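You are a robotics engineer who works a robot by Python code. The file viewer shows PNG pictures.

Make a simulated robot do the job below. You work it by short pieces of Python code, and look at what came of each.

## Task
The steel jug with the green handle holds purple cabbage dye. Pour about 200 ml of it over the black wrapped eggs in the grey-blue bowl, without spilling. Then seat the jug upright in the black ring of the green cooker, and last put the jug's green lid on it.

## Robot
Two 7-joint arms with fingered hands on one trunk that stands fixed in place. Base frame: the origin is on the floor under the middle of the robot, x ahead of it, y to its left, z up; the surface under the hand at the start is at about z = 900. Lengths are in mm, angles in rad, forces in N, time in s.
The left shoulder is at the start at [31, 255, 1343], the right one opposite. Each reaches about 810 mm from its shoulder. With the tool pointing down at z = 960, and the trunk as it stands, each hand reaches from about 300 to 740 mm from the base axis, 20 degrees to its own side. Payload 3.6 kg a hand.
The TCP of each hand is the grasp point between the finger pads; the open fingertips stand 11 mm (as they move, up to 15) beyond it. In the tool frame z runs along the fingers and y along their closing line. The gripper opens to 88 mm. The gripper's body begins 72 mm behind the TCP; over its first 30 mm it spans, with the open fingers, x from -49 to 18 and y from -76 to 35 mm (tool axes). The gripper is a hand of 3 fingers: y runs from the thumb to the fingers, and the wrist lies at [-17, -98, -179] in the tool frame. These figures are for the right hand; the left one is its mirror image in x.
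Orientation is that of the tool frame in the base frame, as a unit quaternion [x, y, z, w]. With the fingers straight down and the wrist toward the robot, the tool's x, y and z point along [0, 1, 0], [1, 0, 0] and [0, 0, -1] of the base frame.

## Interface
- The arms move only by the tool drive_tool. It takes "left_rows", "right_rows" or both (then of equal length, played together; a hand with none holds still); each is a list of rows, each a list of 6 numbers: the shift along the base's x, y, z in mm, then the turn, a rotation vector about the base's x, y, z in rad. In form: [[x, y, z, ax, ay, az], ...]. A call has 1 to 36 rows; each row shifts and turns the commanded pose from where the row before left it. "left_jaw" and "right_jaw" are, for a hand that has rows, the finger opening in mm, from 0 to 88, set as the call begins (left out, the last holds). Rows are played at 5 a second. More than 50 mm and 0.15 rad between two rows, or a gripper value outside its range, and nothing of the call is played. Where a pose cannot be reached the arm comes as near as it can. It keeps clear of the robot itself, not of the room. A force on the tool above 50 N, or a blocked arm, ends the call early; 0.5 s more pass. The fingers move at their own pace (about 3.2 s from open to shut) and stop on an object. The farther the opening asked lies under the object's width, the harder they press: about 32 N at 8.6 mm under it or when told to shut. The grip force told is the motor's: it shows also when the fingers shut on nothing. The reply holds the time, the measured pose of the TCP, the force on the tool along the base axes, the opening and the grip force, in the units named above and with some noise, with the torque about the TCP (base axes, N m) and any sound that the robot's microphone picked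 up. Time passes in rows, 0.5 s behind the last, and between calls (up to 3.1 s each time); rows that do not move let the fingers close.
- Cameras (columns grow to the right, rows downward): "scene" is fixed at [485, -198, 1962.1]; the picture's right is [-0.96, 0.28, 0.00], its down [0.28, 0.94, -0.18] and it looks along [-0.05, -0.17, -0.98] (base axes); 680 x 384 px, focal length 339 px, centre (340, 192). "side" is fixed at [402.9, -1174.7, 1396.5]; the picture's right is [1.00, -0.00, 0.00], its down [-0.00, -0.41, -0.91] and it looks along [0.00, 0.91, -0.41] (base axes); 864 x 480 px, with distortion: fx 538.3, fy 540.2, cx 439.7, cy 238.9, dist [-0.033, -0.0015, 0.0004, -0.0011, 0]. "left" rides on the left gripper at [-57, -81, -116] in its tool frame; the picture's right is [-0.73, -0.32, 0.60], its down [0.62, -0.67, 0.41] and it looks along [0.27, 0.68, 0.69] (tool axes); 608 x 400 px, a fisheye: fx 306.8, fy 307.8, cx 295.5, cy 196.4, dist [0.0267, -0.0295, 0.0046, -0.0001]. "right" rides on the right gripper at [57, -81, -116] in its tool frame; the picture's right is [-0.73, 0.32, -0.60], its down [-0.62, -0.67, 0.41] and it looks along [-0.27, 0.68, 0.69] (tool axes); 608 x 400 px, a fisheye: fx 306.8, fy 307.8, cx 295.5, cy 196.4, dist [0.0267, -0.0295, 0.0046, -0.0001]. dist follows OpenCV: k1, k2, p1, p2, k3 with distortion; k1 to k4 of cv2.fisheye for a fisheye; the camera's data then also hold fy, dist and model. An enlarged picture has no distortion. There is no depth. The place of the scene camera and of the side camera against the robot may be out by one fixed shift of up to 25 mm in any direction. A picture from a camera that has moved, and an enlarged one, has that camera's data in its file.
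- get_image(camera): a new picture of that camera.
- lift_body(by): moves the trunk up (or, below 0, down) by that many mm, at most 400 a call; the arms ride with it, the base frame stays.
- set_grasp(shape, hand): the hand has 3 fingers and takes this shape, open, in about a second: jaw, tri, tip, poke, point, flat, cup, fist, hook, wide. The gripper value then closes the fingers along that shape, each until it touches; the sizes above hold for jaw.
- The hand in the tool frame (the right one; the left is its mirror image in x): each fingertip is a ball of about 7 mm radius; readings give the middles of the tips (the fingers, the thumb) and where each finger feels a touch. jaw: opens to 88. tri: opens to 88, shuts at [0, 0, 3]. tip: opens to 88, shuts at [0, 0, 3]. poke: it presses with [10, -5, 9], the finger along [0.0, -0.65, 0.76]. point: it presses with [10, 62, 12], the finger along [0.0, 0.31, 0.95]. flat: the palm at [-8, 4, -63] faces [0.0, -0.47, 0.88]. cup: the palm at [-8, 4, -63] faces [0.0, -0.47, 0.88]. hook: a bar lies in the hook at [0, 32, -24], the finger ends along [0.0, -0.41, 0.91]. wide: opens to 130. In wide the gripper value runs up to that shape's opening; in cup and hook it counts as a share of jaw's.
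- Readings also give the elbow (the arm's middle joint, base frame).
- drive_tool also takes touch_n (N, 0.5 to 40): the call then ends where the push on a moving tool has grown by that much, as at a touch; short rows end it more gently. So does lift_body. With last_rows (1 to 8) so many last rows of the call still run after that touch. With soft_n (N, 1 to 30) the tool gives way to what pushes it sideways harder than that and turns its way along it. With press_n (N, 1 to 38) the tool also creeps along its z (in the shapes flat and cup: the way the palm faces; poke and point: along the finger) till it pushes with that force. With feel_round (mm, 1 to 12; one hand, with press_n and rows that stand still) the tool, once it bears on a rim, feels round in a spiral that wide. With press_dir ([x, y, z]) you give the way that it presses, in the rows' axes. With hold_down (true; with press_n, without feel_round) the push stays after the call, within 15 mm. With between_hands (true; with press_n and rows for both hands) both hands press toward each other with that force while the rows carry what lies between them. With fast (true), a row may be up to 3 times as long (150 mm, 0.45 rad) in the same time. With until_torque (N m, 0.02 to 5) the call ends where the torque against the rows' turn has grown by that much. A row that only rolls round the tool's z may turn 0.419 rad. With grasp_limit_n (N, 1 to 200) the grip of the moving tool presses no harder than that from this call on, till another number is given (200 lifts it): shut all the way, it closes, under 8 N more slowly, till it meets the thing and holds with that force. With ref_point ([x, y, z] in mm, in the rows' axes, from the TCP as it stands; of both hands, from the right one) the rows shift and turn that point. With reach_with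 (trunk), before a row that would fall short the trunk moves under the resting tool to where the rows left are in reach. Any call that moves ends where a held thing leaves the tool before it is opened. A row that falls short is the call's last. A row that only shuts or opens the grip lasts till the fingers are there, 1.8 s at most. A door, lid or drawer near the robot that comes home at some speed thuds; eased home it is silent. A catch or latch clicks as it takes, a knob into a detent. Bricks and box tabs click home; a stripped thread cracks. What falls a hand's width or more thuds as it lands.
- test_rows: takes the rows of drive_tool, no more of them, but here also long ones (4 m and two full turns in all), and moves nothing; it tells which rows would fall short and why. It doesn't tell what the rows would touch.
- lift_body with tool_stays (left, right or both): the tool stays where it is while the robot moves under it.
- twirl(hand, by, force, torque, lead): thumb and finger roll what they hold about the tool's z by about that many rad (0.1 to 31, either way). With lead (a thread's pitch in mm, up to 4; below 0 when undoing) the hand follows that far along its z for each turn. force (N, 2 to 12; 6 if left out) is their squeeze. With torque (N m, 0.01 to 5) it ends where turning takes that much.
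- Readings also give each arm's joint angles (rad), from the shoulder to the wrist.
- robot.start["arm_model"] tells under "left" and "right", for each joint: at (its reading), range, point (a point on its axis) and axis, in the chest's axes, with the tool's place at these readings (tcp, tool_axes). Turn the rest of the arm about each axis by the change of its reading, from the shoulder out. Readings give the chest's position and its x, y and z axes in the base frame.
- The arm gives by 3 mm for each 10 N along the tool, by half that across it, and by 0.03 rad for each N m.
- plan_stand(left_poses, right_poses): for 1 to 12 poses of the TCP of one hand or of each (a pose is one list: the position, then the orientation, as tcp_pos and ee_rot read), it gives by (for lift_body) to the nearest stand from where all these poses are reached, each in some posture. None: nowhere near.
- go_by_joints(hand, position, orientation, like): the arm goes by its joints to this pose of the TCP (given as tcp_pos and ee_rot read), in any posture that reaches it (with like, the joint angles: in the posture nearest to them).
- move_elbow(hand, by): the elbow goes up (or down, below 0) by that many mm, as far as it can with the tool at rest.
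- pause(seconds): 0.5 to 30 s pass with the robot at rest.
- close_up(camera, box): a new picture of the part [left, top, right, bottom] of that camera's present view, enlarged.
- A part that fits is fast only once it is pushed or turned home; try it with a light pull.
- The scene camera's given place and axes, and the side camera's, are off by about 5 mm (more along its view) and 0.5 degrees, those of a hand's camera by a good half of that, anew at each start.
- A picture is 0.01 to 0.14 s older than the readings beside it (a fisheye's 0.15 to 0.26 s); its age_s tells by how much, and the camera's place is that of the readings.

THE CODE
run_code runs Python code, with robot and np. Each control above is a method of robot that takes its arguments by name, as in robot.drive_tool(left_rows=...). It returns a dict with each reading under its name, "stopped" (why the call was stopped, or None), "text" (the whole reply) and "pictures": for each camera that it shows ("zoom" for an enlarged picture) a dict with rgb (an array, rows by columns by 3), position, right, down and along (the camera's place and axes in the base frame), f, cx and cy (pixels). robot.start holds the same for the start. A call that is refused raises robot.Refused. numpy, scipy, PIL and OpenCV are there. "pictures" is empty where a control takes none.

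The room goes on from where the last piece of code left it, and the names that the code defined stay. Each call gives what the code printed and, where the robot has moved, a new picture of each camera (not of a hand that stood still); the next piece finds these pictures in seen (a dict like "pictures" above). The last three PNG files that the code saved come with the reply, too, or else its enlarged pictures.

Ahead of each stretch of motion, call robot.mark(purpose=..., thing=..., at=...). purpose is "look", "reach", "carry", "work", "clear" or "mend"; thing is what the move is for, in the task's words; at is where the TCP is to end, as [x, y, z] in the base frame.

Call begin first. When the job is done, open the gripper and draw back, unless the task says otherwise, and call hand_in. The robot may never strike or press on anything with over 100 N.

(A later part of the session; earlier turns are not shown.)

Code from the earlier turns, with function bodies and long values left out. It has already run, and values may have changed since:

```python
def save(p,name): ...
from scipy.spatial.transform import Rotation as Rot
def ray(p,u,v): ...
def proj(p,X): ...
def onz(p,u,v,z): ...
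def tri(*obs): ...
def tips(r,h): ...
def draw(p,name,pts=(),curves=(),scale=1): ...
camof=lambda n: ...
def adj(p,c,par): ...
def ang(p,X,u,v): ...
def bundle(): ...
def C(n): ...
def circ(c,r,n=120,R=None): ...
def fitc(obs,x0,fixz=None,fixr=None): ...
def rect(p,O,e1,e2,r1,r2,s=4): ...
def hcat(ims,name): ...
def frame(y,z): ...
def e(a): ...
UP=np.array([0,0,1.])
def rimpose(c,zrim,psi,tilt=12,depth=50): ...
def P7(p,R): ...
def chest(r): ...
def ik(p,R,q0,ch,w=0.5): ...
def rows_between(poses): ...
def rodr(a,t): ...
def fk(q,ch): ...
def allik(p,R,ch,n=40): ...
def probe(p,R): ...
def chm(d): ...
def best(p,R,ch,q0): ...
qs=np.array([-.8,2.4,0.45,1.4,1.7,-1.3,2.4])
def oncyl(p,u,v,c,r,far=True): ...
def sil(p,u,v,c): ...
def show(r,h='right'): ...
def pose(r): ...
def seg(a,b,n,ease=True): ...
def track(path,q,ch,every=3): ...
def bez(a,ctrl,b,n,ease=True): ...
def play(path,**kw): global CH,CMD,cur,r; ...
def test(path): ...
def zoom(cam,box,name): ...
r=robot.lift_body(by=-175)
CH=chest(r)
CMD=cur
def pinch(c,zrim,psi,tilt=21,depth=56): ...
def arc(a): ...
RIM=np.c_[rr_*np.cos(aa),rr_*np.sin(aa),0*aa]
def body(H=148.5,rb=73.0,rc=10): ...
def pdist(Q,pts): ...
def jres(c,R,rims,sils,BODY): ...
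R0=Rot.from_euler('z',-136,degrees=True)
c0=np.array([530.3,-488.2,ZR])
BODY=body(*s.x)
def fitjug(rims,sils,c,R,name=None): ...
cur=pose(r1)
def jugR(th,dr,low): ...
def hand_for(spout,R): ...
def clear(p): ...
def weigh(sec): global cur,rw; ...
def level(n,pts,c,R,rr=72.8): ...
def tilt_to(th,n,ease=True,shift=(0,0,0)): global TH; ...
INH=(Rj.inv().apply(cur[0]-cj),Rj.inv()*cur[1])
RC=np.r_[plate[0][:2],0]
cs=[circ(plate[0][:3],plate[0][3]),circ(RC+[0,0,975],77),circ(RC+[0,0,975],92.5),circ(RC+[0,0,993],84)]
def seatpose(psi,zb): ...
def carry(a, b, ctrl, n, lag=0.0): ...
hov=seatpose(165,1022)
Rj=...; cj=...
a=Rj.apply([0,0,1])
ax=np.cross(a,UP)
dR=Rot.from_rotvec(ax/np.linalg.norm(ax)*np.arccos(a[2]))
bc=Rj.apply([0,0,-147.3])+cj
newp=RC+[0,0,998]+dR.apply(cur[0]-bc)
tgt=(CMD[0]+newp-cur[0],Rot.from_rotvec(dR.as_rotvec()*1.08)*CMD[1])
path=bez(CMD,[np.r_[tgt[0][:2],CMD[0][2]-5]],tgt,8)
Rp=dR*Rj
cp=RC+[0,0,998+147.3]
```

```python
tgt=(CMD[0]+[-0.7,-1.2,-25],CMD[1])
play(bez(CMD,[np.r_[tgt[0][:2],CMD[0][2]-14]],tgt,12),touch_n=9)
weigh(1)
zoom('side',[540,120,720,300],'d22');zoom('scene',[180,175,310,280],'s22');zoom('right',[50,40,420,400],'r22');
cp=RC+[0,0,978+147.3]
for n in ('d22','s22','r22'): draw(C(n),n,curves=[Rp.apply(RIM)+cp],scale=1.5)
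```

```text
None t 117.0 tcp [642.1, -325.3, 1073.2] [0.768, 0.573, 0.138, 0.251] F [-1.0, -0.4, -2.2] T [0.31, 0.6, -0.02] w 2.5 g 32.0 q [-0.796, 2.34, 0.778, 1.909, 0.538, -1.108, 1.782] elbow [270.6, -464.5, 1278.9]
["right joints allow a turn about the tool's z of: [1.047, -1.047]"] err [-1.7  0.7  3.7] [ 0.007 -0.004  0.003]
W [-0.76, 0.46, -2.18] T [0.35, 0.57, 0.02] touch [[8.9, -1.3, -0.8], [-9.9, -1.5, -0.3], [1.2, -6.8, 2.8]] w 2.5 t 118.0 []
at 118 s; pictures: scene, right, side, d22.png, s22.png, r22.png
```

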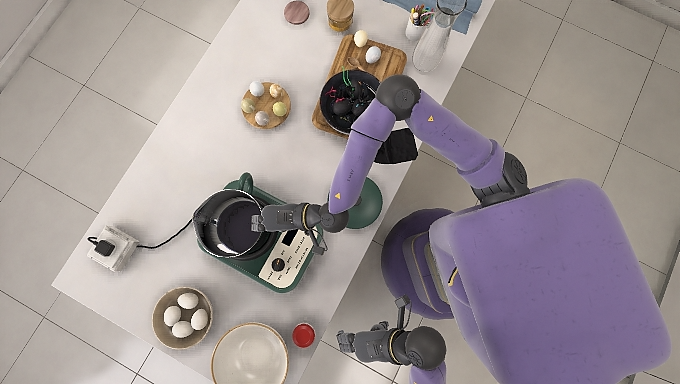

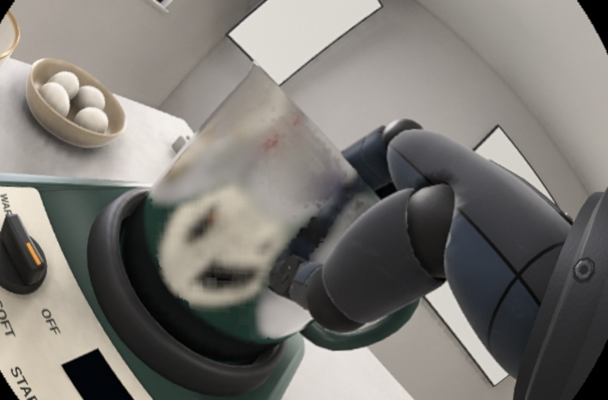

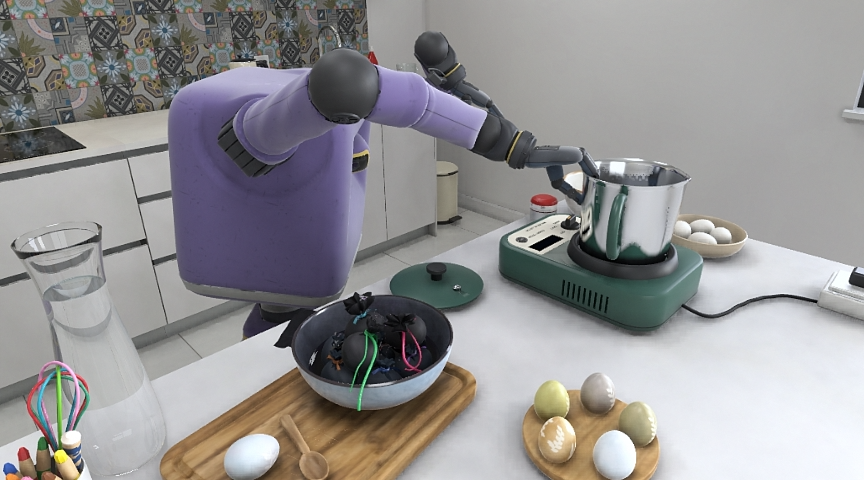

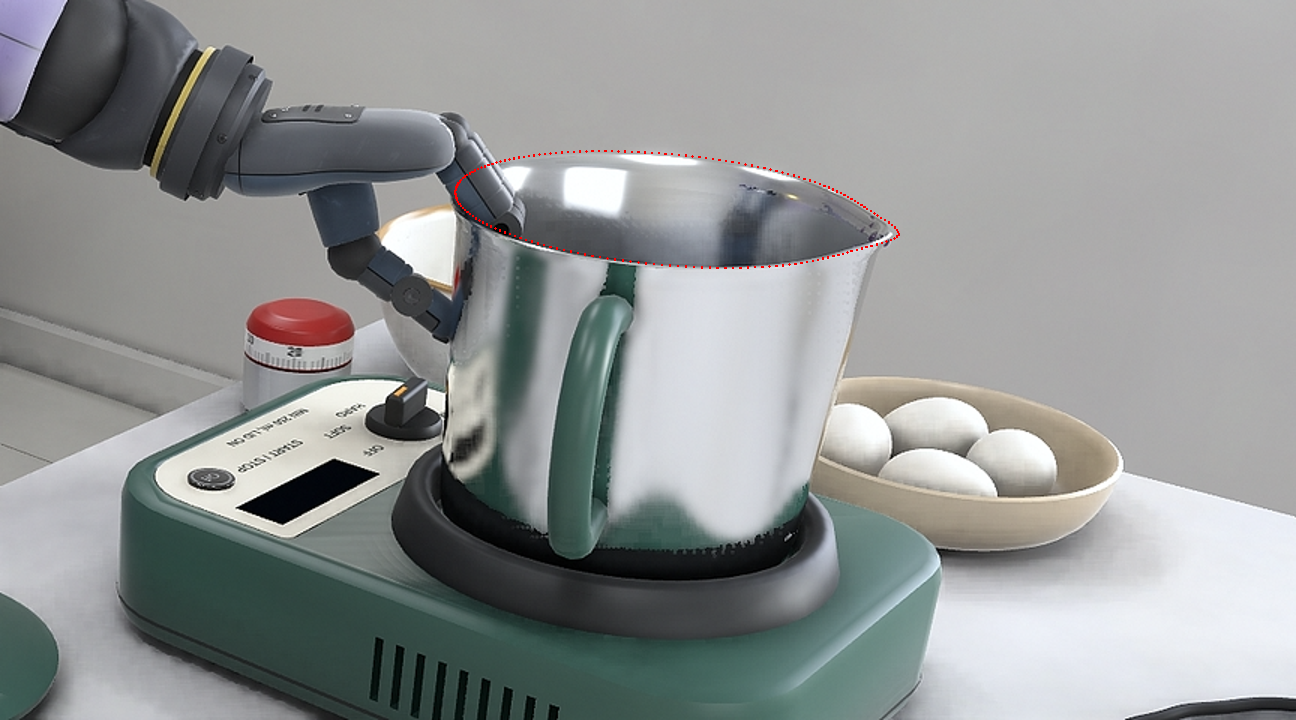

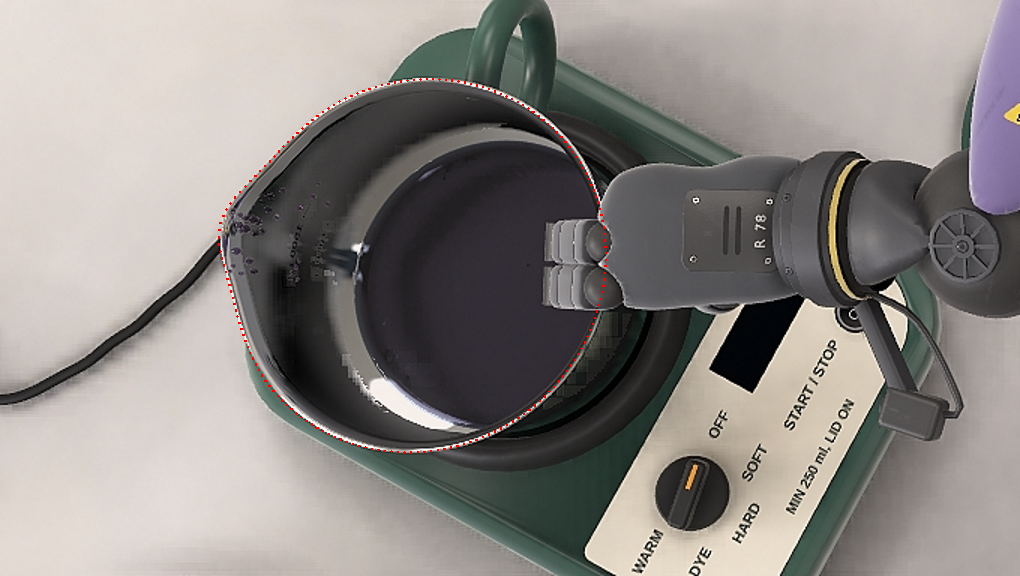

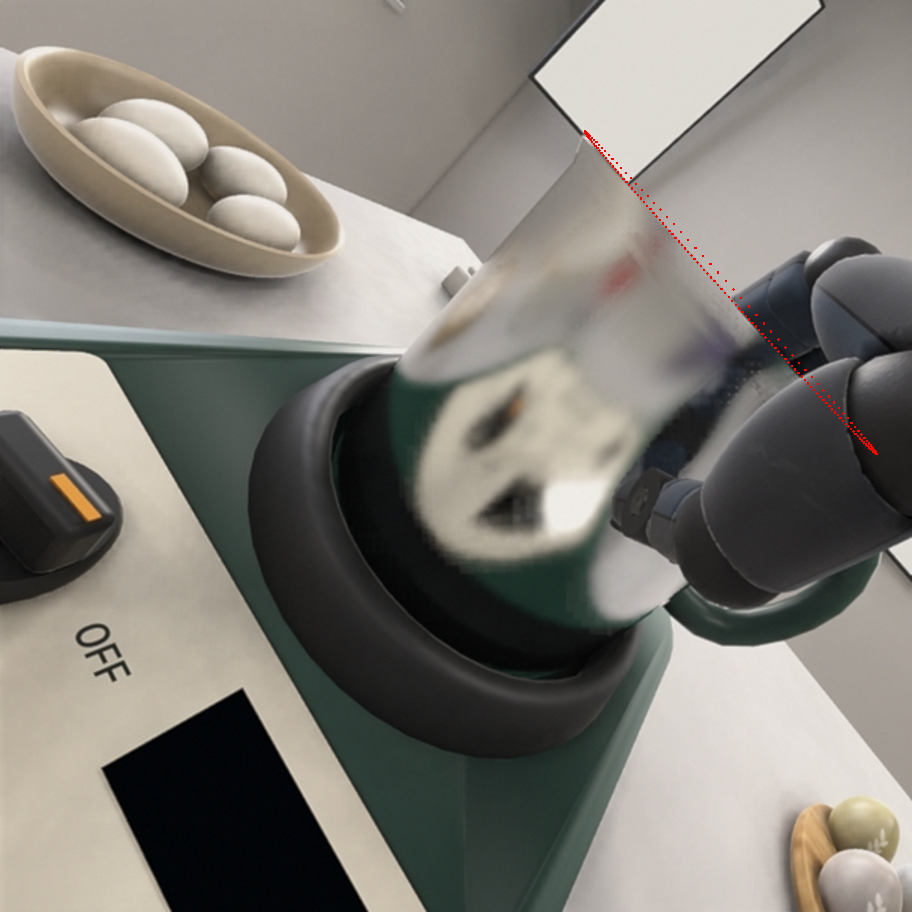

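```python
knob=fitc([(C('s1'),[(420,273),(454,273),(437,256),(437,290)]),(C('r2'),[(329,259),(429,260),(378,224)]),(C('d3'),[(375,147),(506,147),(440,111)]),(C('r8'),[(x/1.5,y/1.5) for x,y in [(894,828),(857,769),(858,886)]])],[388,-334,949,17]);print('knob',knob)
K=np.r_[knob[0][:2],0]
zoom('side',[385,255,490,315],'d23')
rect(C('d23'),K,[1,0,0],[0,0,1],(-100,100),(860,980),6).save('d23.png')
for u,v in [(376,147),(376,162),(505,147),(505,162),(405,214),(477,214)]: print(sil(C('d3'),u,v,K))
for psi in (165,180):
  for tl in (0,4,8):
    Rl=pinch([0,0],0,psi,tl)[1]
    path=seg(CMD,(CMD[0]+[0,0,65],CMD[1]),2)+seg((CMD[0]+[0,0,65],CMD[1]),(K+[0,0,1020],Rl),8)+[(K+[0,0,942],Rl),(K+[0,0,1020],Rl)]+seg((K+[0,0,1020],Rl),(np.array([520,-338,1190.]),Rl),6)+seg((np.array([520,-338,1190.]),Rl),(RC+[0,0,1185],Rl),8)+[(RC+[0,0,1148],Rl)]
    print(psi,tl,test(path)[:200],best(*path[-1],CH,qs),best(K+[0,0,942],Rl,CH,qs)[0])
```

```text
knob (array([ 389.1, -332.6,  948.4,   18. ]), array([ 0.4,  0. ,  0.4,  0.4, -0.7, -0.2, -0.8,  0.4,  0.2,  0.2,  0.2, -0.8,  0.2]))
(np.float64(18.0), np.float64(947.0))
(np.float64(18.1), np.float64(942.4))
(np.float64(17.5), np.float64(946.6))
(np.float64(17.5), np.float64(941.9))
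(np.float64(10.3), np.float64(925.9))
(np.float64(9.7), np.float64(925.7))
165 0 right hand would fall short: row 9, 10, 11, 12, 25, 26, 27 (row 9: joint 4 at its end (1 is at the shoulder); short by 6.0 mm and 0.0 rad; another posture of the arm reaches the last pose; with reach_ (array([-1.108,  2.566,  1.516,  0.904,  1.349, -1.284,  0.605]), np.float64(4.756378641514485), np.float64(3.6006753134643077e-12), np.int64(2)) [-0.309  2.078  0.109  2.513  0.8   -0.978  1.783]
165 4 right hand would fall short: row 9, 10, 11, 12, 13, 26 (row 9: joint 4 at its end (1 is at the shoulder); short by 28.0 mm and 0.052 rad; another posture of the arm reaches the last pose; with reach_w (array([-1.015,  2.551,  1.3  ,  0.976,  1.444, -1.165,  0.68 ]), np.float64(0.29586269216786265), np.float64(0.014683149638951676), np.int64(2)) [-0.317  2.132  0.068  2.513  0.7   -0.943  1.882]
165 8 right hand would fall short: row 8, 9, 10, 11, 12, 13 (row 8: joint 4 at its end (1 is at the shoulder); short by 13.0 mm and 0.017 rad; another posture of the arm reaches the last pose; with reach_wi (array([-0.986,  2.509,  1.249,  1.085,  1.389, -1.098,  0.772]), np.float64(0.16123986105511148), np.float64(0.0570811144317398), np.int64(2)) [-0.336  2.157  0.045  2.513  0.595 -0.937  1.965]
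180 0 right hand would fall short: row 11, 12, 25, 26, 27 (row 11: joint 4 at its end (1 is at the shoulder); short by 59.0 mm and 0.0 rad; another posture of the arm reaches the last pose; with reach_with  (array([-1.091,  2.566,  1.465,  0.82 ,  1.566, -1.196,  0.26 ]), np.float64(2.2400421396421315), np.float64(1.1932677068671182e-12), np.int64(2)) [-0.106  1.867 -0.046  2.513  0.816 -0.901  1.352]
180 4 right hand would fall short: row 9, 10, 11, 12, 26 (row 9: joint 4 at its end (1 is at the shoulder); short by 12.0 mm and 0.017 rad; another posture of the arm reaches the last pose; with reach_with  (array([-1.002,  2.526,  1.258,  0.929,  1.671, -1.054,  0.324]), np.float64(0.2327546448699554), np.float64(0.039308044798707975), np.int64(2)) [-0.417  1.52   0.384  2.513  0.816 -1.11   1.081]
180 8 right hand would fall short: row 9, 10, 11, 12, 13 (row 9: joint 4 at its end (1 is at the shoulder); short by 32.0 mm and 0.052 rad; another posture of the arm reaches the last pose; with reach_with  (array([-0.966,  2.477,  1.196,  1.042,  1.639, -0.957,  0.404]), np.float64(0.11494634803271889), np.float64(0.0886885773089614), np.int64(2)) [-0.509  1.465  0.461  2.513  0.752 -1.07   1.054]
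at 118 s; pictures: scene, side, d23.png
```

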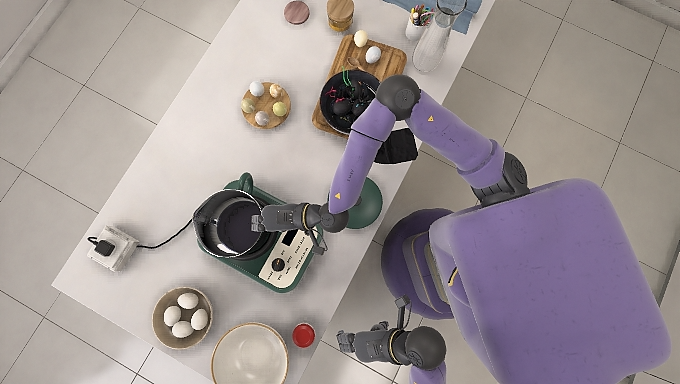

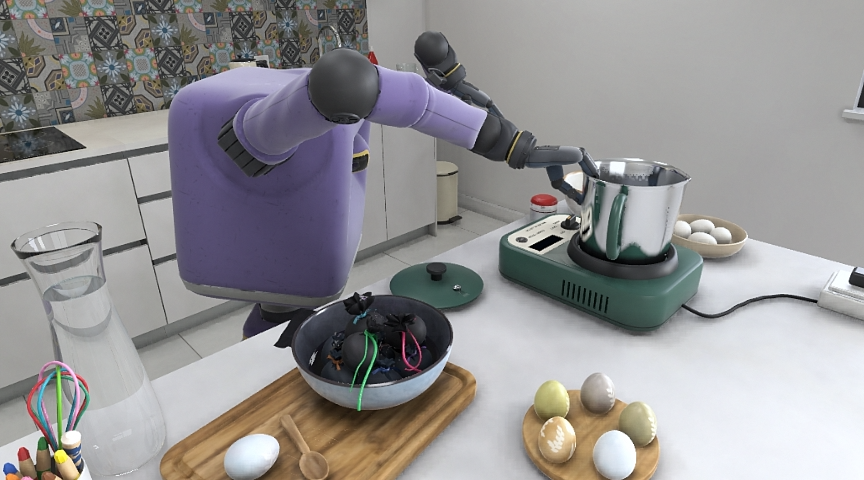

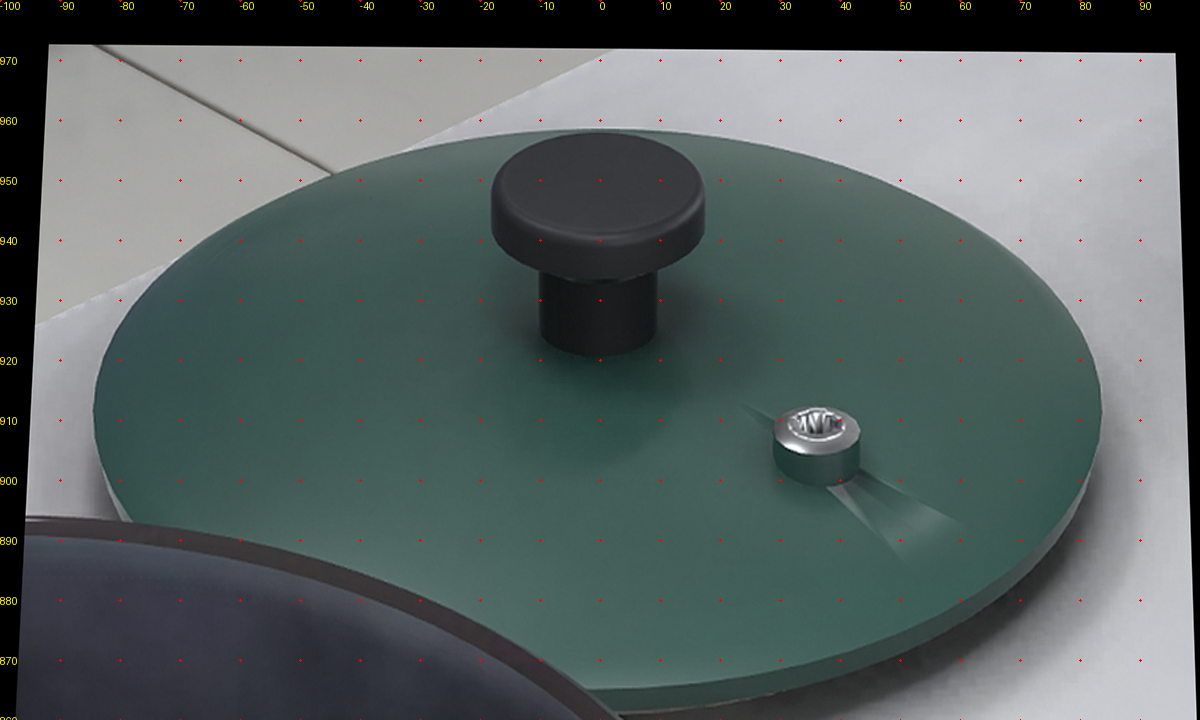

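```python
qn=np.array(rw['right_joint angles'])
for psi in (90,105,120,200,215,230,245):
    Rl=pinch([0,0],0,psi,6)[1]; b=best(K+[0,0,942],Rl,CH,qn);b2=best(K+[0,0,1000],Rl,CH,qn)
    print('pick',psi,b[0].round(2),round(b[1],1),round(b[2],2),round(b2[2],2),fk(b[0],CH)[2][[3,5]].round().tolist())
for psi in (170,185,200,215):
    Rl=pinch([0,0],0,psi,6)[1]; b=best(RC+[0,0,1148],Rl,CH,qn);b2=best(RC+[0,0,1185],Rl,CH,qn)
    print('place',psi,b[0].round(2),round(b[1],1),round(b[2],2),round(b2[2],2))
```

```text
pick 90 [-0.93  2.38  0.81  2.27  1.46 -1.78  2.96] 0.3 0.04 0.14 [[293.0, -455.0, 1254.0], [373.0, -217.0, 1110.0]]
pick 105 [-0.88  2.34  0.75  2.39  1.28 -1.73  2.8 ] 0.1 0.13 0.11 [[281.0, -465.0, 1259.0], [343.0, -225.0, 1110.0]]
pick 120 [-0.82  2.28  0.66  2.49  1.08 -1.65  2.62] 0.2 0.03 0.01 [[262.0, -480.0, 1263.0], [317.0, -241.0, 1110.0]]
pick 200 [-0.33  1.22  0.43  2.46  1.05 -1.08  0.41] 0.1 0.05 0.04 [[53.0, -552.0, 1058.0], [286.0, -388.0, 1110.0]]
pick 215 [-0.26  1.18  0.42  2.36  1.32 -1.07 -0.01] 0.0 0.16 0.14 [[56.0, -548.0, 1047.0], [304.0, -413.0, 1110.0]]
pick 230 [-0.2   1.25  0.35  2.24  1.59 -1.05 -0.38] 0.0 0.27 0.26 [[69.0, -554.0, 1063.0], [327.0, -432.0, 1110.0]]
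pick 245 [ 0.    1.74 -0.14  2.12 -0.94  0.69  2.18] 0.0 0.39 0.38 [[107.0, -563.0, 1200.0], [355.0, -445.0, 1110.0]]
place 170 [-0.99  2.52  1.25  1.03  1.49 -1.08  0.62] 0.2 0.05 0.01
place 185 [-0.98  2.5   1.22  0.95  1.75 -0.98  0.22] 0.2 0.07 0.02
place 200 [-1.02  2.53  1.22  0.79  2.05 -1.01 -0.24] 0.3 0.04 0.0
place 215 [-1.13  2.57  1.49  0.6   2.06 -1.17 -0.61] 6.7 0.0 0.0
at 118 s; pictures: none, as the robot has not moved
```

```python
TL=7
def lidpaths(psi):
    Rl=pinch([0,0],0,psi,TL)[1]
    out=(CMD[0]+[2,0,62],CMD[1])
    p1=[(CMD[0]+(out[0]-CMD[0])*t,CMD[1]) for t in (0.06,0.22,0.45,0.72,1)]
    hv=(K+[0,0,985],Rl)
    n=20;s=np.linspace(0,1,n+1)[1:];s=np.sin(s*np.pi/2)**1.25
    P=[out[0],out[0]+[-30,5,70],K+[30,0,1130],hv[0]];w=(Rl*out[1].inv()).as_rotvec()
    p2=[((1-t)**3*P[0]+3*t*(1-t)**2*P[1]+3*t*t*(1-t)*P[2]+t**3*P[3],Rot.from_rotvec(w*min(1,t*1.15))*out[1]) for t in s]
    g=(K+[0,0,943],Rl)
    p3=carry(g,(RC+[0,0,1180],pinch([0,0],0,180,TL)[1]),[K+[0,0,1170],np.array([470,-338,1235.])],24)
    return p1,p2,g,p3
for psi in (100,108):
    p1,p2,gl,p3=lidpaths(psi)
    print(psi,test(p1+p2+[gl]));print(test(p1[-1:]+p2[1::2]+[gl]+p3[1::2]+[(RC+[0,0,1146],p3[-1][1])]))
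rimc=circ(RC+[0,0,1124.5],80)
hp=np.array([[10,37,3],[-10,37,3],[0,-38,2],[10,45,-30],[-10,45,-30],[0,24,-66]])
print([round(np.linalg.norm((p[1].apply(hp)+p[0])[:,None]-rimc[None],axis=2).min()-7) for p in p1+p2[:8]])
print([p[0].round().tolist() for p in p2]);print([p[0].round().tolist() for p in p3])
```

```text
100 every row is in reach
every row is in reach
108 every row is in reach
every row is in reach
[11, 20, 32, 30, 17, 17, 25, 39, 41, 41, 49, 63, 83]
[[641.0, -325.0, 1140.0], [632.0, -325.0, 1148.0], [619.0, -325.0, 1155.0], [603.0, -325.0, 1158.0], [582.0, -325.0, 1158.0], [560.0, -326.0, 1154.0], [536.0, -327.0, 1147.0], [512.0, -328.0, 1136.0], [489.0, -329.0, 1123.0], [468.0, -330.0, 1108.0], [449.0, -330.0, 1091.0], [433.0, -331.0, 1073.0], [420.0, -332.0, 1056.0], [409.0, -332.0, 1039.0], [402.0, -332.0, 1024.0], [396.0, -332.0, 1011.0], [393.0, -333.0, 1000.0], [391.0, -333.0, 992.0], [389.0, -333.0, 987.0], [389.0, -333.0, 985.0]]
[[389.0, -333.0, 946.0], [389.0, -333.0, 954.0], [389.0, -333.0, 968.0], [390.0, -333.0, 986.0], [392.0, -333.0, 1008.0], [395.0, -333.0, 1032.0], [399.0, -333.0, 1058.0], [406.0, -334.0, 1084.0], [415.0, -334.0, 1108.0], [426.0, -335.0, 1131.0], [441.0, -335.0, 1151.0], [460.0, -336.0, 1167.0], [481.0, -337.0, 1180.0], [505.0, -338.0, 1190.0], [531.0, -338.0, 1195.0], [559.0, -339.0, 1198.0], [587.0, -340.0, 1198.0], [615.0, -341.0, 1196.0], [641.0, -341.0, 1193.0], [664.0, -342.0, 1189.0], [684.0, -342.0, 1186.0], [699.0, -343.0, 1183.0], [708.0, -343.0, 1181.0], [711.0, -343.0, 1180.0]]
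at 118 s; pictures: scene, side
```

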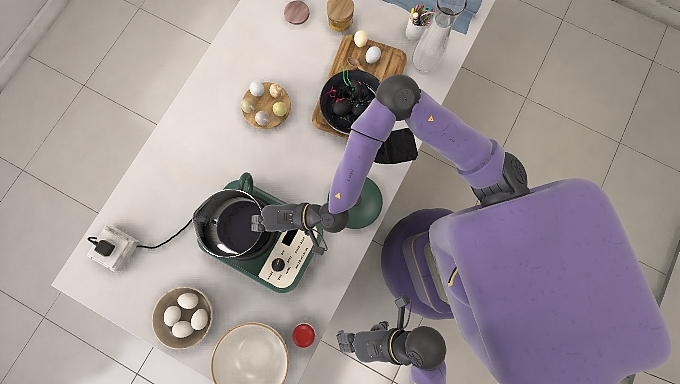

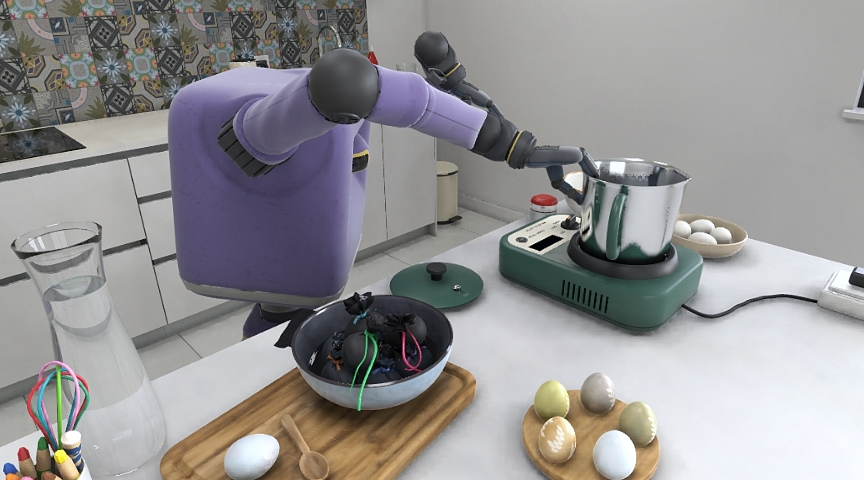

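```python
p1,p2,gl,p3=lidpaths(106)
robot.mark(purpose='clear',thing='steel jug',at=p1[-1][0].tolist())
op=[(CMD[0]+[0,0,z],CMD[1]) for z in (0,0,0.5,1,1.5,2,2.5)]
play(op+p1,right_jaw=62)
if not r['stopped'] and np.linalg.norm(r['right_ft_force'])<3 and r['right_grip_width']>55:
    robot.mark(purpose='reach',thing="jug's green lid",at=gl[0].tolist())
    play(p2)
print(r['right_fingertips'])
zoom('side',[370,190,510,320],'d24');zoom('right',[130,110,420,400],'r24')
for n in ('d24','r24'): draw(C(n),n,curves=[circ(K+[0,0,948.4],18,60),circ(K+[0,0,916],83.6)],pts=tips(r,'right'),scale=1.4)
```

```text
None t 122.8 tcp [645.8, -327.0, 1131.7] [0.769, 0.573, 0.136, 0.249] F [-0.2, -0.5, -0.5] T [0.0, 0.01, 0.0] w 61.0 g 0.0 q [-0.675, 2.349, 0.801, 1.861, 0.705, -1.075, 1.635] elbow [251.5, -461.2, 1301.0]
["right joints allow a turn about the tool's z of: [1.047, -0.873]"] err [ 0.  -1.   0.2] [0.008 0.002 0.002]
None t 127.2 tcp [388.7, -333.2, 984.7] [0.988, 0.139, 0.01, 0.063] F [-0.1, -0.1, 0.9] T [-0.03, -0.02, 0.02] w 61.0 g 0.1 q [-0.737, 2.33, 0.775, 2.423, 1.386, -1.777, 2.73] elbow [259.5, -468.2, 1285.7]
["right joints allow a turn about the tool's z of: [0.349, -0.175]"] err [-0.4 -0.6 -0.3] [-0.005 -0.004  0.   ]
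[[9.9, 37.3, 3.2], [-10.0, 38.1, 3.2], [0.2, -39.8, 2.6]]
at 127 s; pictures: scene, right, side, d24.png, r24.png
```

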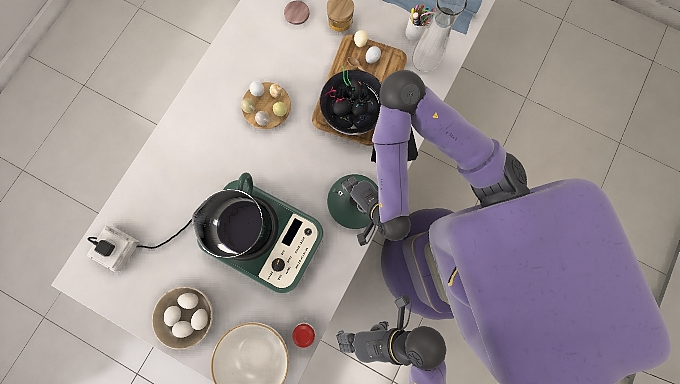

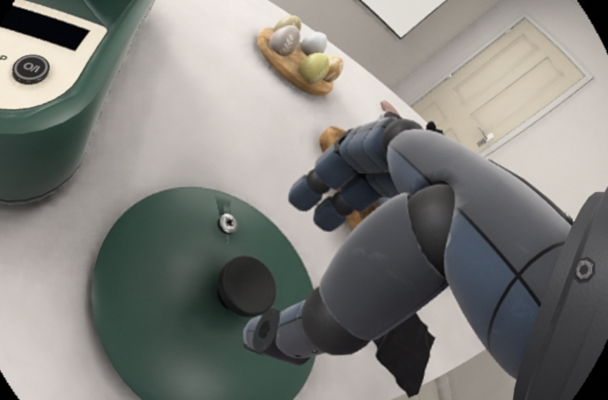

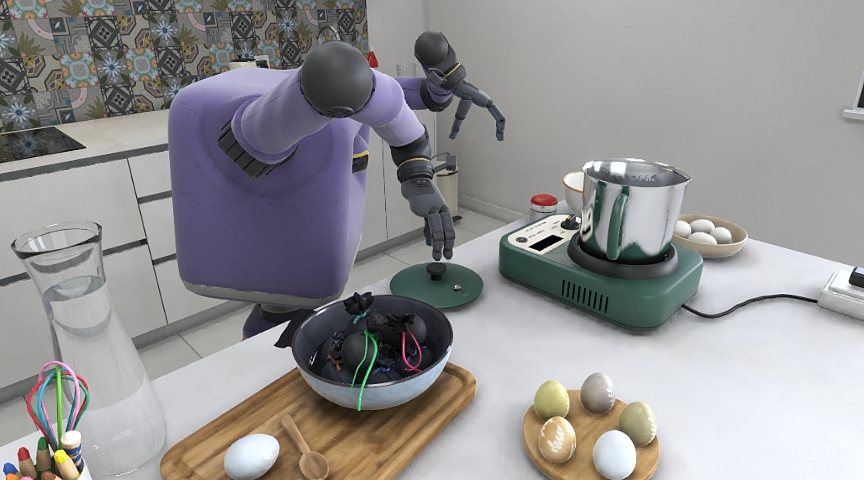

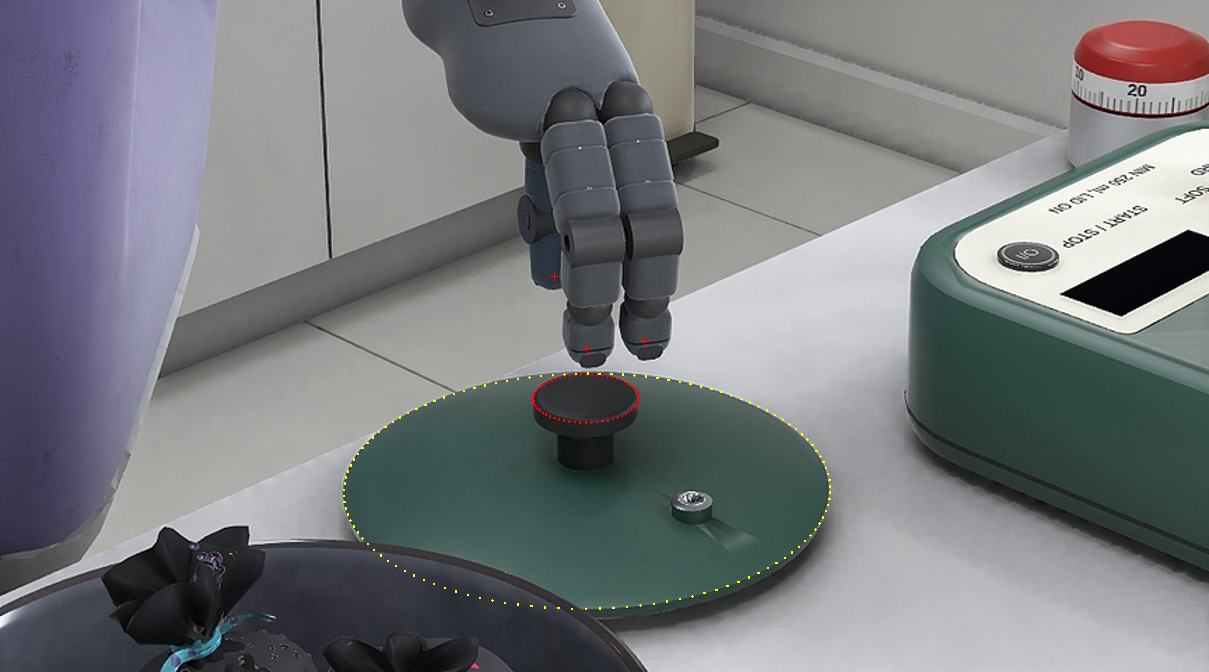

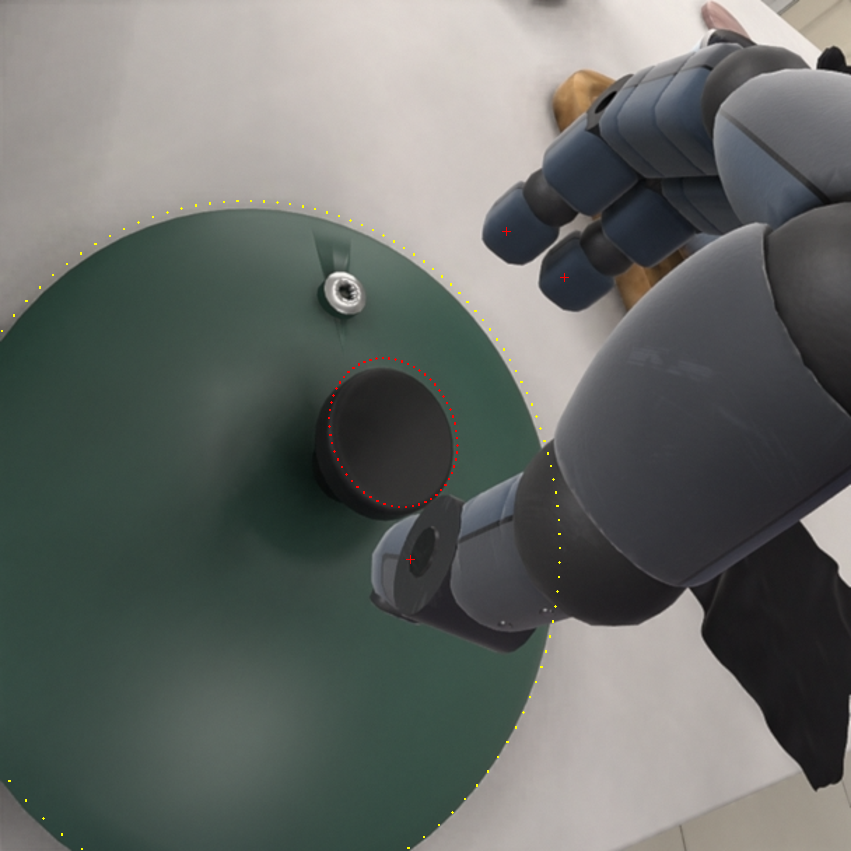

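```python
gl=(K+[0,1.2,942],gl[1])
play(seg(CMD,gl,6))
if np.linalg.norm(r['right_ft_force'])<4:
    play([CMD]*2,right_jaw=0,grasp_limit_n=22)
print(r['right_fingertips'],r.get('right_touch'),tips(r,'right'))
zoom('side',[380,230,495,315],'d25');zoom('right',[130,110,420,400],'r25');
```

```text
None t 128.6 tcp [388.1, -330.8, 941.9] [0.988, 0.139, 0.01, 0.063] F [0.8, 0.0, -0.4] T [-0.03, 0.01, -0.02] w 61.0 g 0.1 q [-0.855, 2.375, 0.721, 2.41, 1.286, -1.723, 2.824] elbow [278.1, -457.9, 1269.6]
["right joints allow a turn about the tool's z of: [0.175, -0.349]"] err [-1.   0.6 -0.1] [-0.005 -0.004  0.   ]
None t 130.8 tcp [387.9, -331.1, 942.1] [0.988, 0.138, 0.01, 0.064] F [-0.5, -1.0, 0.5] T [-0.09, -0.04, -0.05] w 25.0 g 21.2 q [-0.855, 2.377, 0.719, 2.41, 1.286, -1.726, 2.826] elbow [284.0, -452.8, 1267.0]
["right joints allow a turn about the tool's z of: [0.175, -0.349]"] err [-1.2  0.3  0.1] [-0.007 -0.004 -0.002]
[[9.5, 20.2, 3.0], [-9.8, 20.4, 3.1], [0.2, -22.1, 1.9]] [[7.8, 16.4, 4.0], [-6.6, 14.8, 3.2], [0.1, -17.6, -0.3]] [[ 402.634 -348.132  941.757]
 [ 384.132 -353.626  941.643]
 [ 382.162 -310.204  937.359]]
at 131 s; pictures: scene, right, side, d25.png, r25.png
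```

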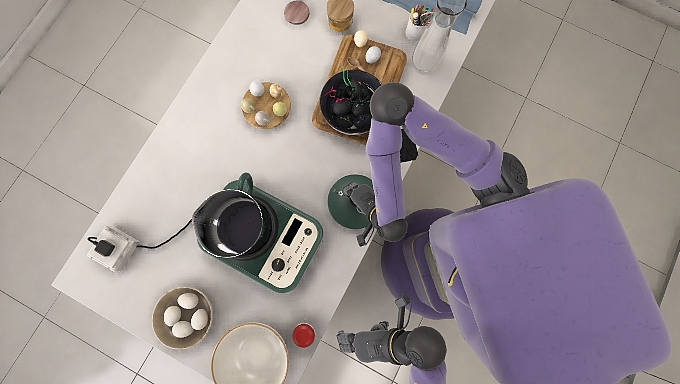

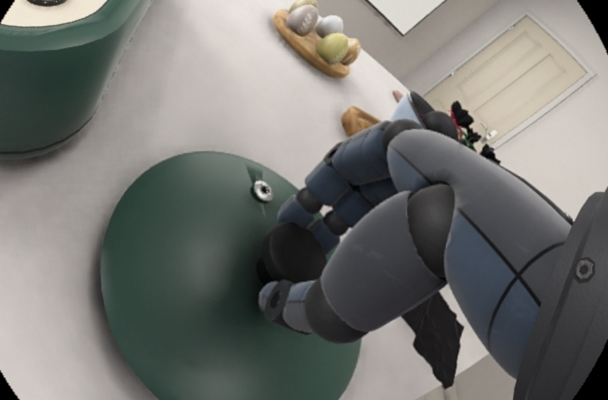

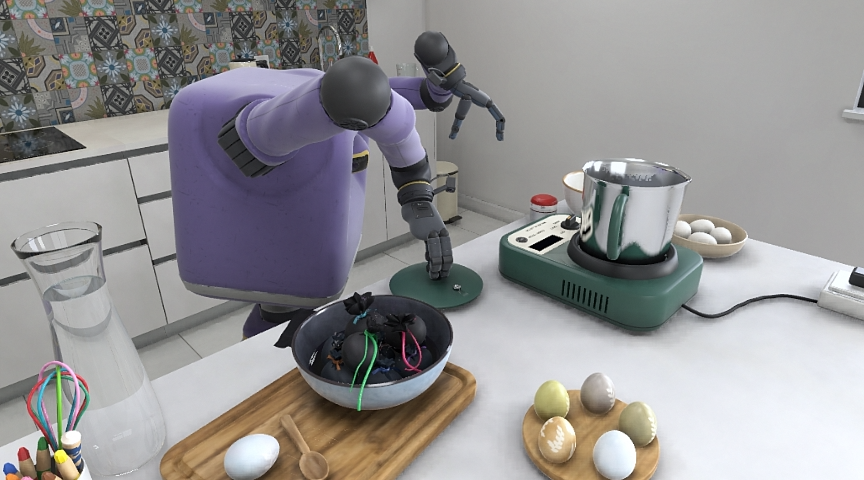

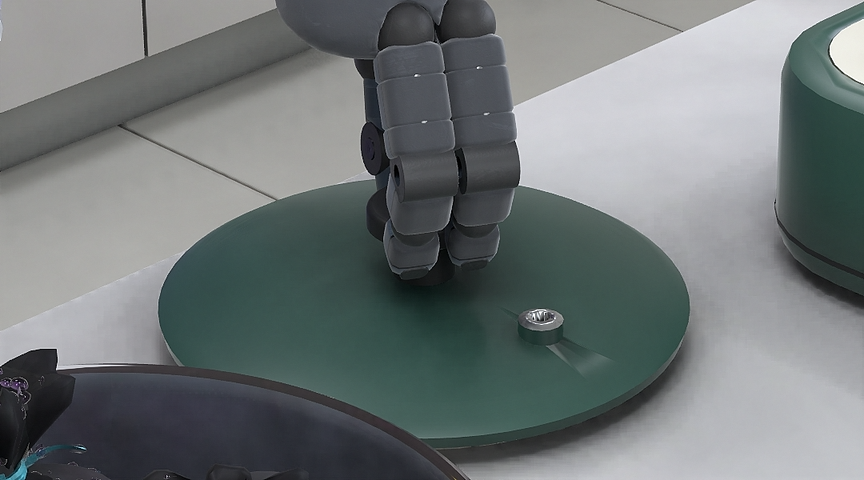

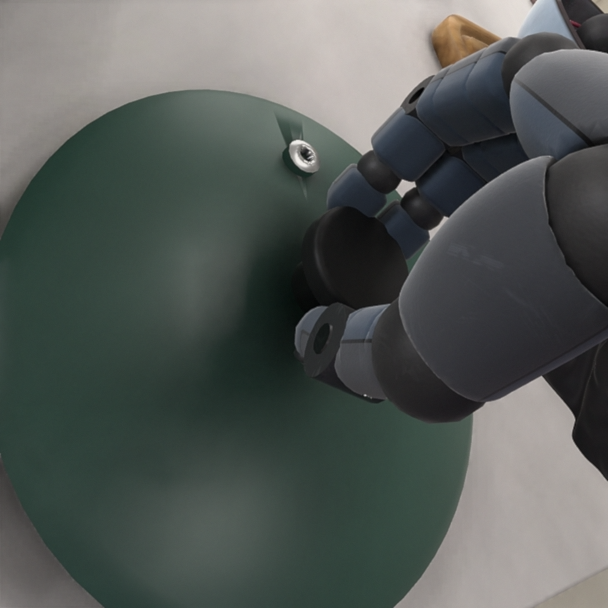

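```python
robot.mark(purpose='carry',thing="jug's green lid",at=(RC+[0,0,1153]).tolist())
play(seg(CMD,(CMD[0]+[0,0,45],CMD[1]),6));print(r['right_fingertips'],r.get('right_touch'))
zoom('scene',[185,180,285,270],'s26');zoom('side',[565,145,705,285],'d26');zoom('right',[130,110,420,400],'r26');
cp=RC+[0,0,1124.5]
for n in ('d26','s26'): draw(C(n),n,curves=[Rp.apply(RIM)+cp],scale=1.5)
```

```text
None t 132.4 tcp [387.8, -332.7, 986.5] [0.988, 0.14, 0.01, 0.062] F [0.3, -0.9, -1.7] T [0.01, -0.02, -0.01] w 24.6 g 21.7 q [-0.735, 2.33, 0.782, 2.426, 1.395, -1.784, 2.728] elbow [261.6, -469.4, 1285.1]
["right joints allow a turn about the tool's z of: [0.349, -0.175]"] err [-1.3 -1.3 -0.5] [-0.003 -0.003  0.002]
[[9.5, 20.2, 3.0], [-9.8, 20.4, 3.1], [0.2, -22.1, 1.9]] [[8.1, 16.2, 3.8], [-7.1, 15.2, 3.7], [-0.2, -17.5, 0.0]]
at 132 s; pictures: scene, right, side, r26.png, d26.png, s26.png
```

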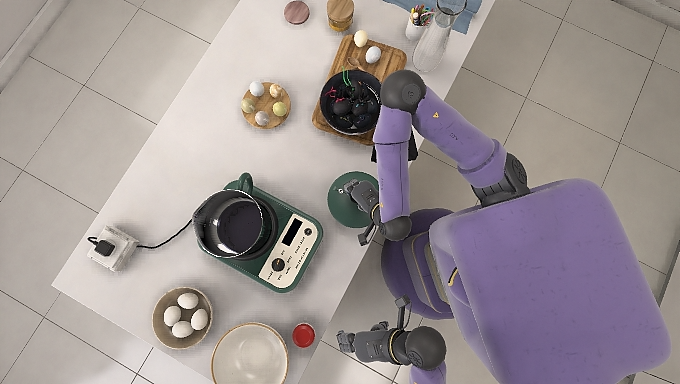

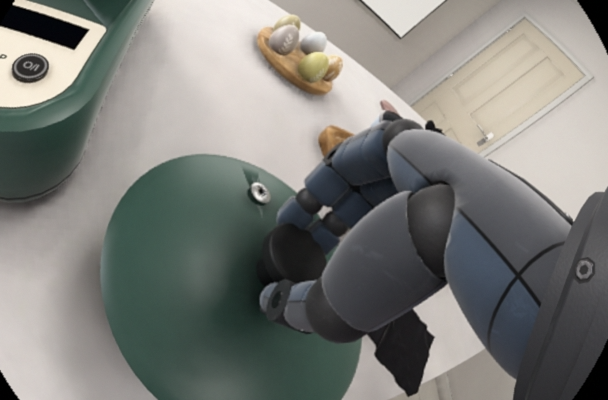

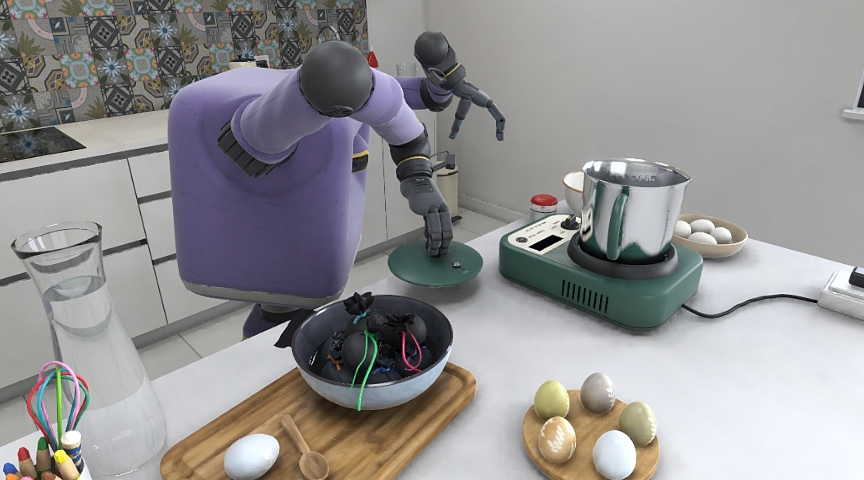

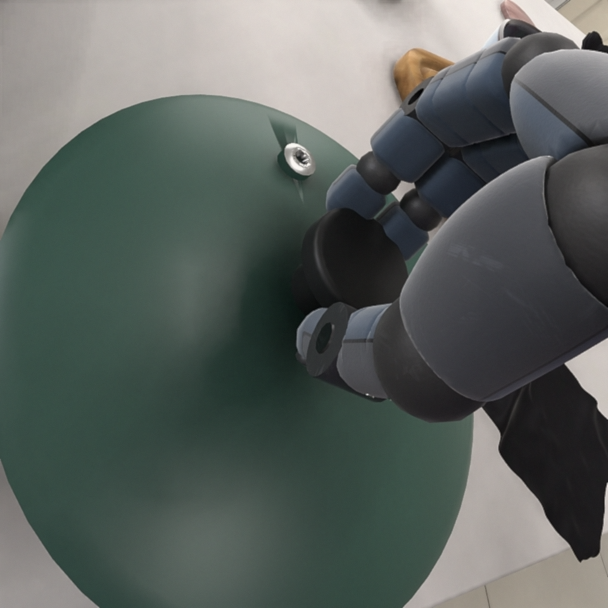

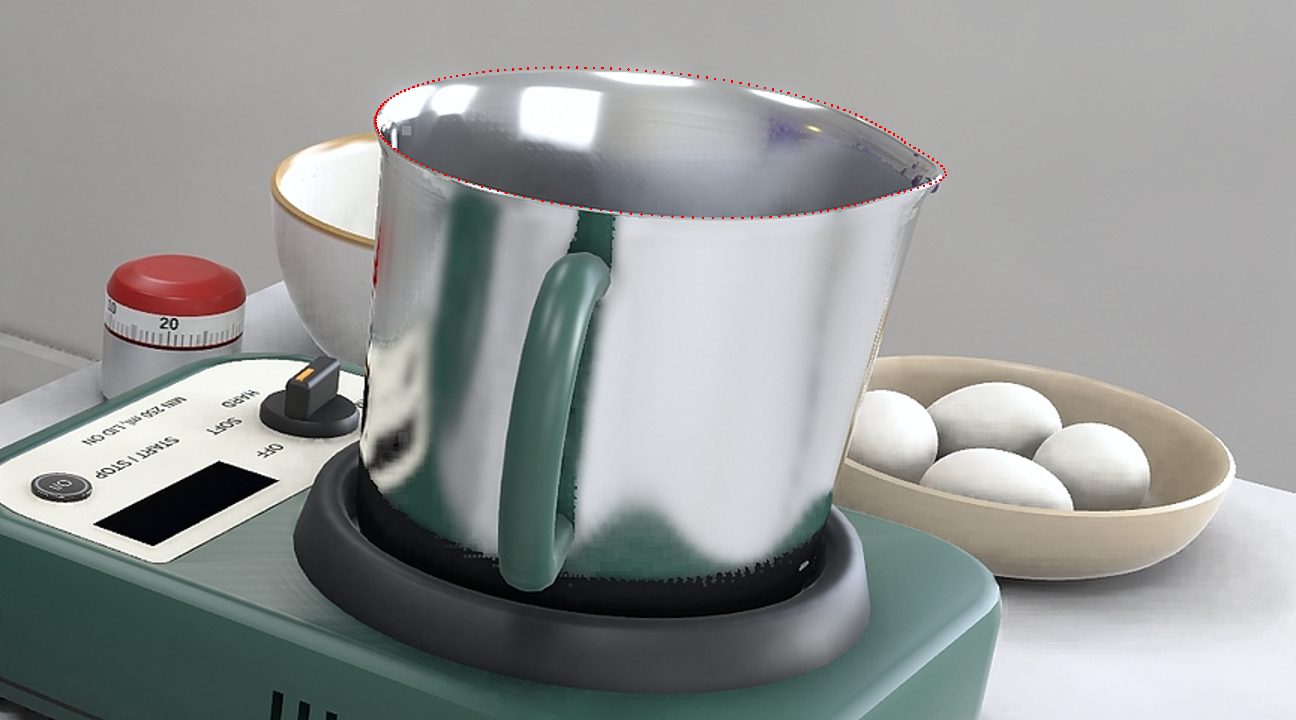

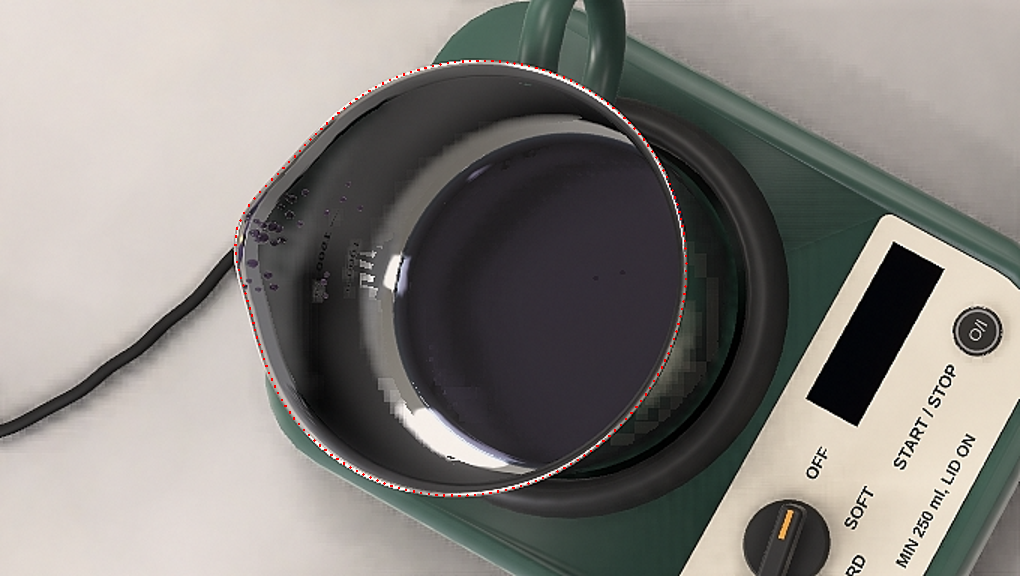

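```python
level('s26',[(x/1.5,y/1.5) for x,y in [(394,300),(560,133),(440,185),(430,415)]],RC+[0,0,1124.3],Rp,72)
level('s3',[(280,190),(200,203),(130,242),(360,202),(420,236)],c0,R0,72.3)
hv=(RC+[0,0,1180],pinch([0,0],0,180,TL)[1])
p3=carry(CMD,hv,[CMD[0]+[0,0,175],np.array([480,-338,1235.])],24)
print(test(p3+[(RC+[0,0,1146],hv[1])]),[p[0].round().tolist() for p in p3[8:18]],np.linalg.norm(np.array(rows_between([CMD]+p3))[:,:3],axis=1).max())
play(p3);print(r['right_fingertips'],r.get('right_touch'))
zoom('scene',[175,180,285,270],'s27');zoom('side',[565,105,715,225],'d27');zoom('right',[80,110,420,400],'r27');
```

```text
[1000.1  999.2 1005.5 1003.7] vol 356
[936.9 936.6 935.8 940.8 941.9] vol 534
every row is in reach [[417.0, -333.0, 1119.0], [429.0, -334.0, 1138.0], [445.0, -334.0, 1155.0], [463.0, -335.0, 1170.0], [485.0, -336.0, 1181.0], [509.0, -337.0, 1190.0], [536.0, -338.0, 1195.0], [563.0, -339.0, 1198.0], [591.0, -340.0, 1198.0], [618.0, -341.0, 1196.0]] 27.884628416144444
None t 138.1 tcp [711.2, -342.9, 1180.8] [0.705, 0.707, 0.044, 0.043] F [0.4, -0.5, -1.6] T [-0.01, 0.0, -0.06] w 24.0 g 21.4 q [-0.89, 2.532, 1.145, 0.948, 1.758, -1.014, 0.325] elbow [307.3, -410.2, 1285.3]
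["right joints allow a turn about the tool's z of: [0.349, -0.349]"] err [ 0.5 -0.1  0.8] [ 0.001 -0.001  0.003]
[[10.1, 19.9, 3.7], [-10.1, 19.5, 3.8], [0.9, -21.1, 2.4]] [[8.6, 15.8, 3.6], [-7.0, 15.2, 4.5], [-0.1, -17.1, -0.7]]
at 138 s; pictures: scene, right, side, s27.png, d27.png, r27.png
```

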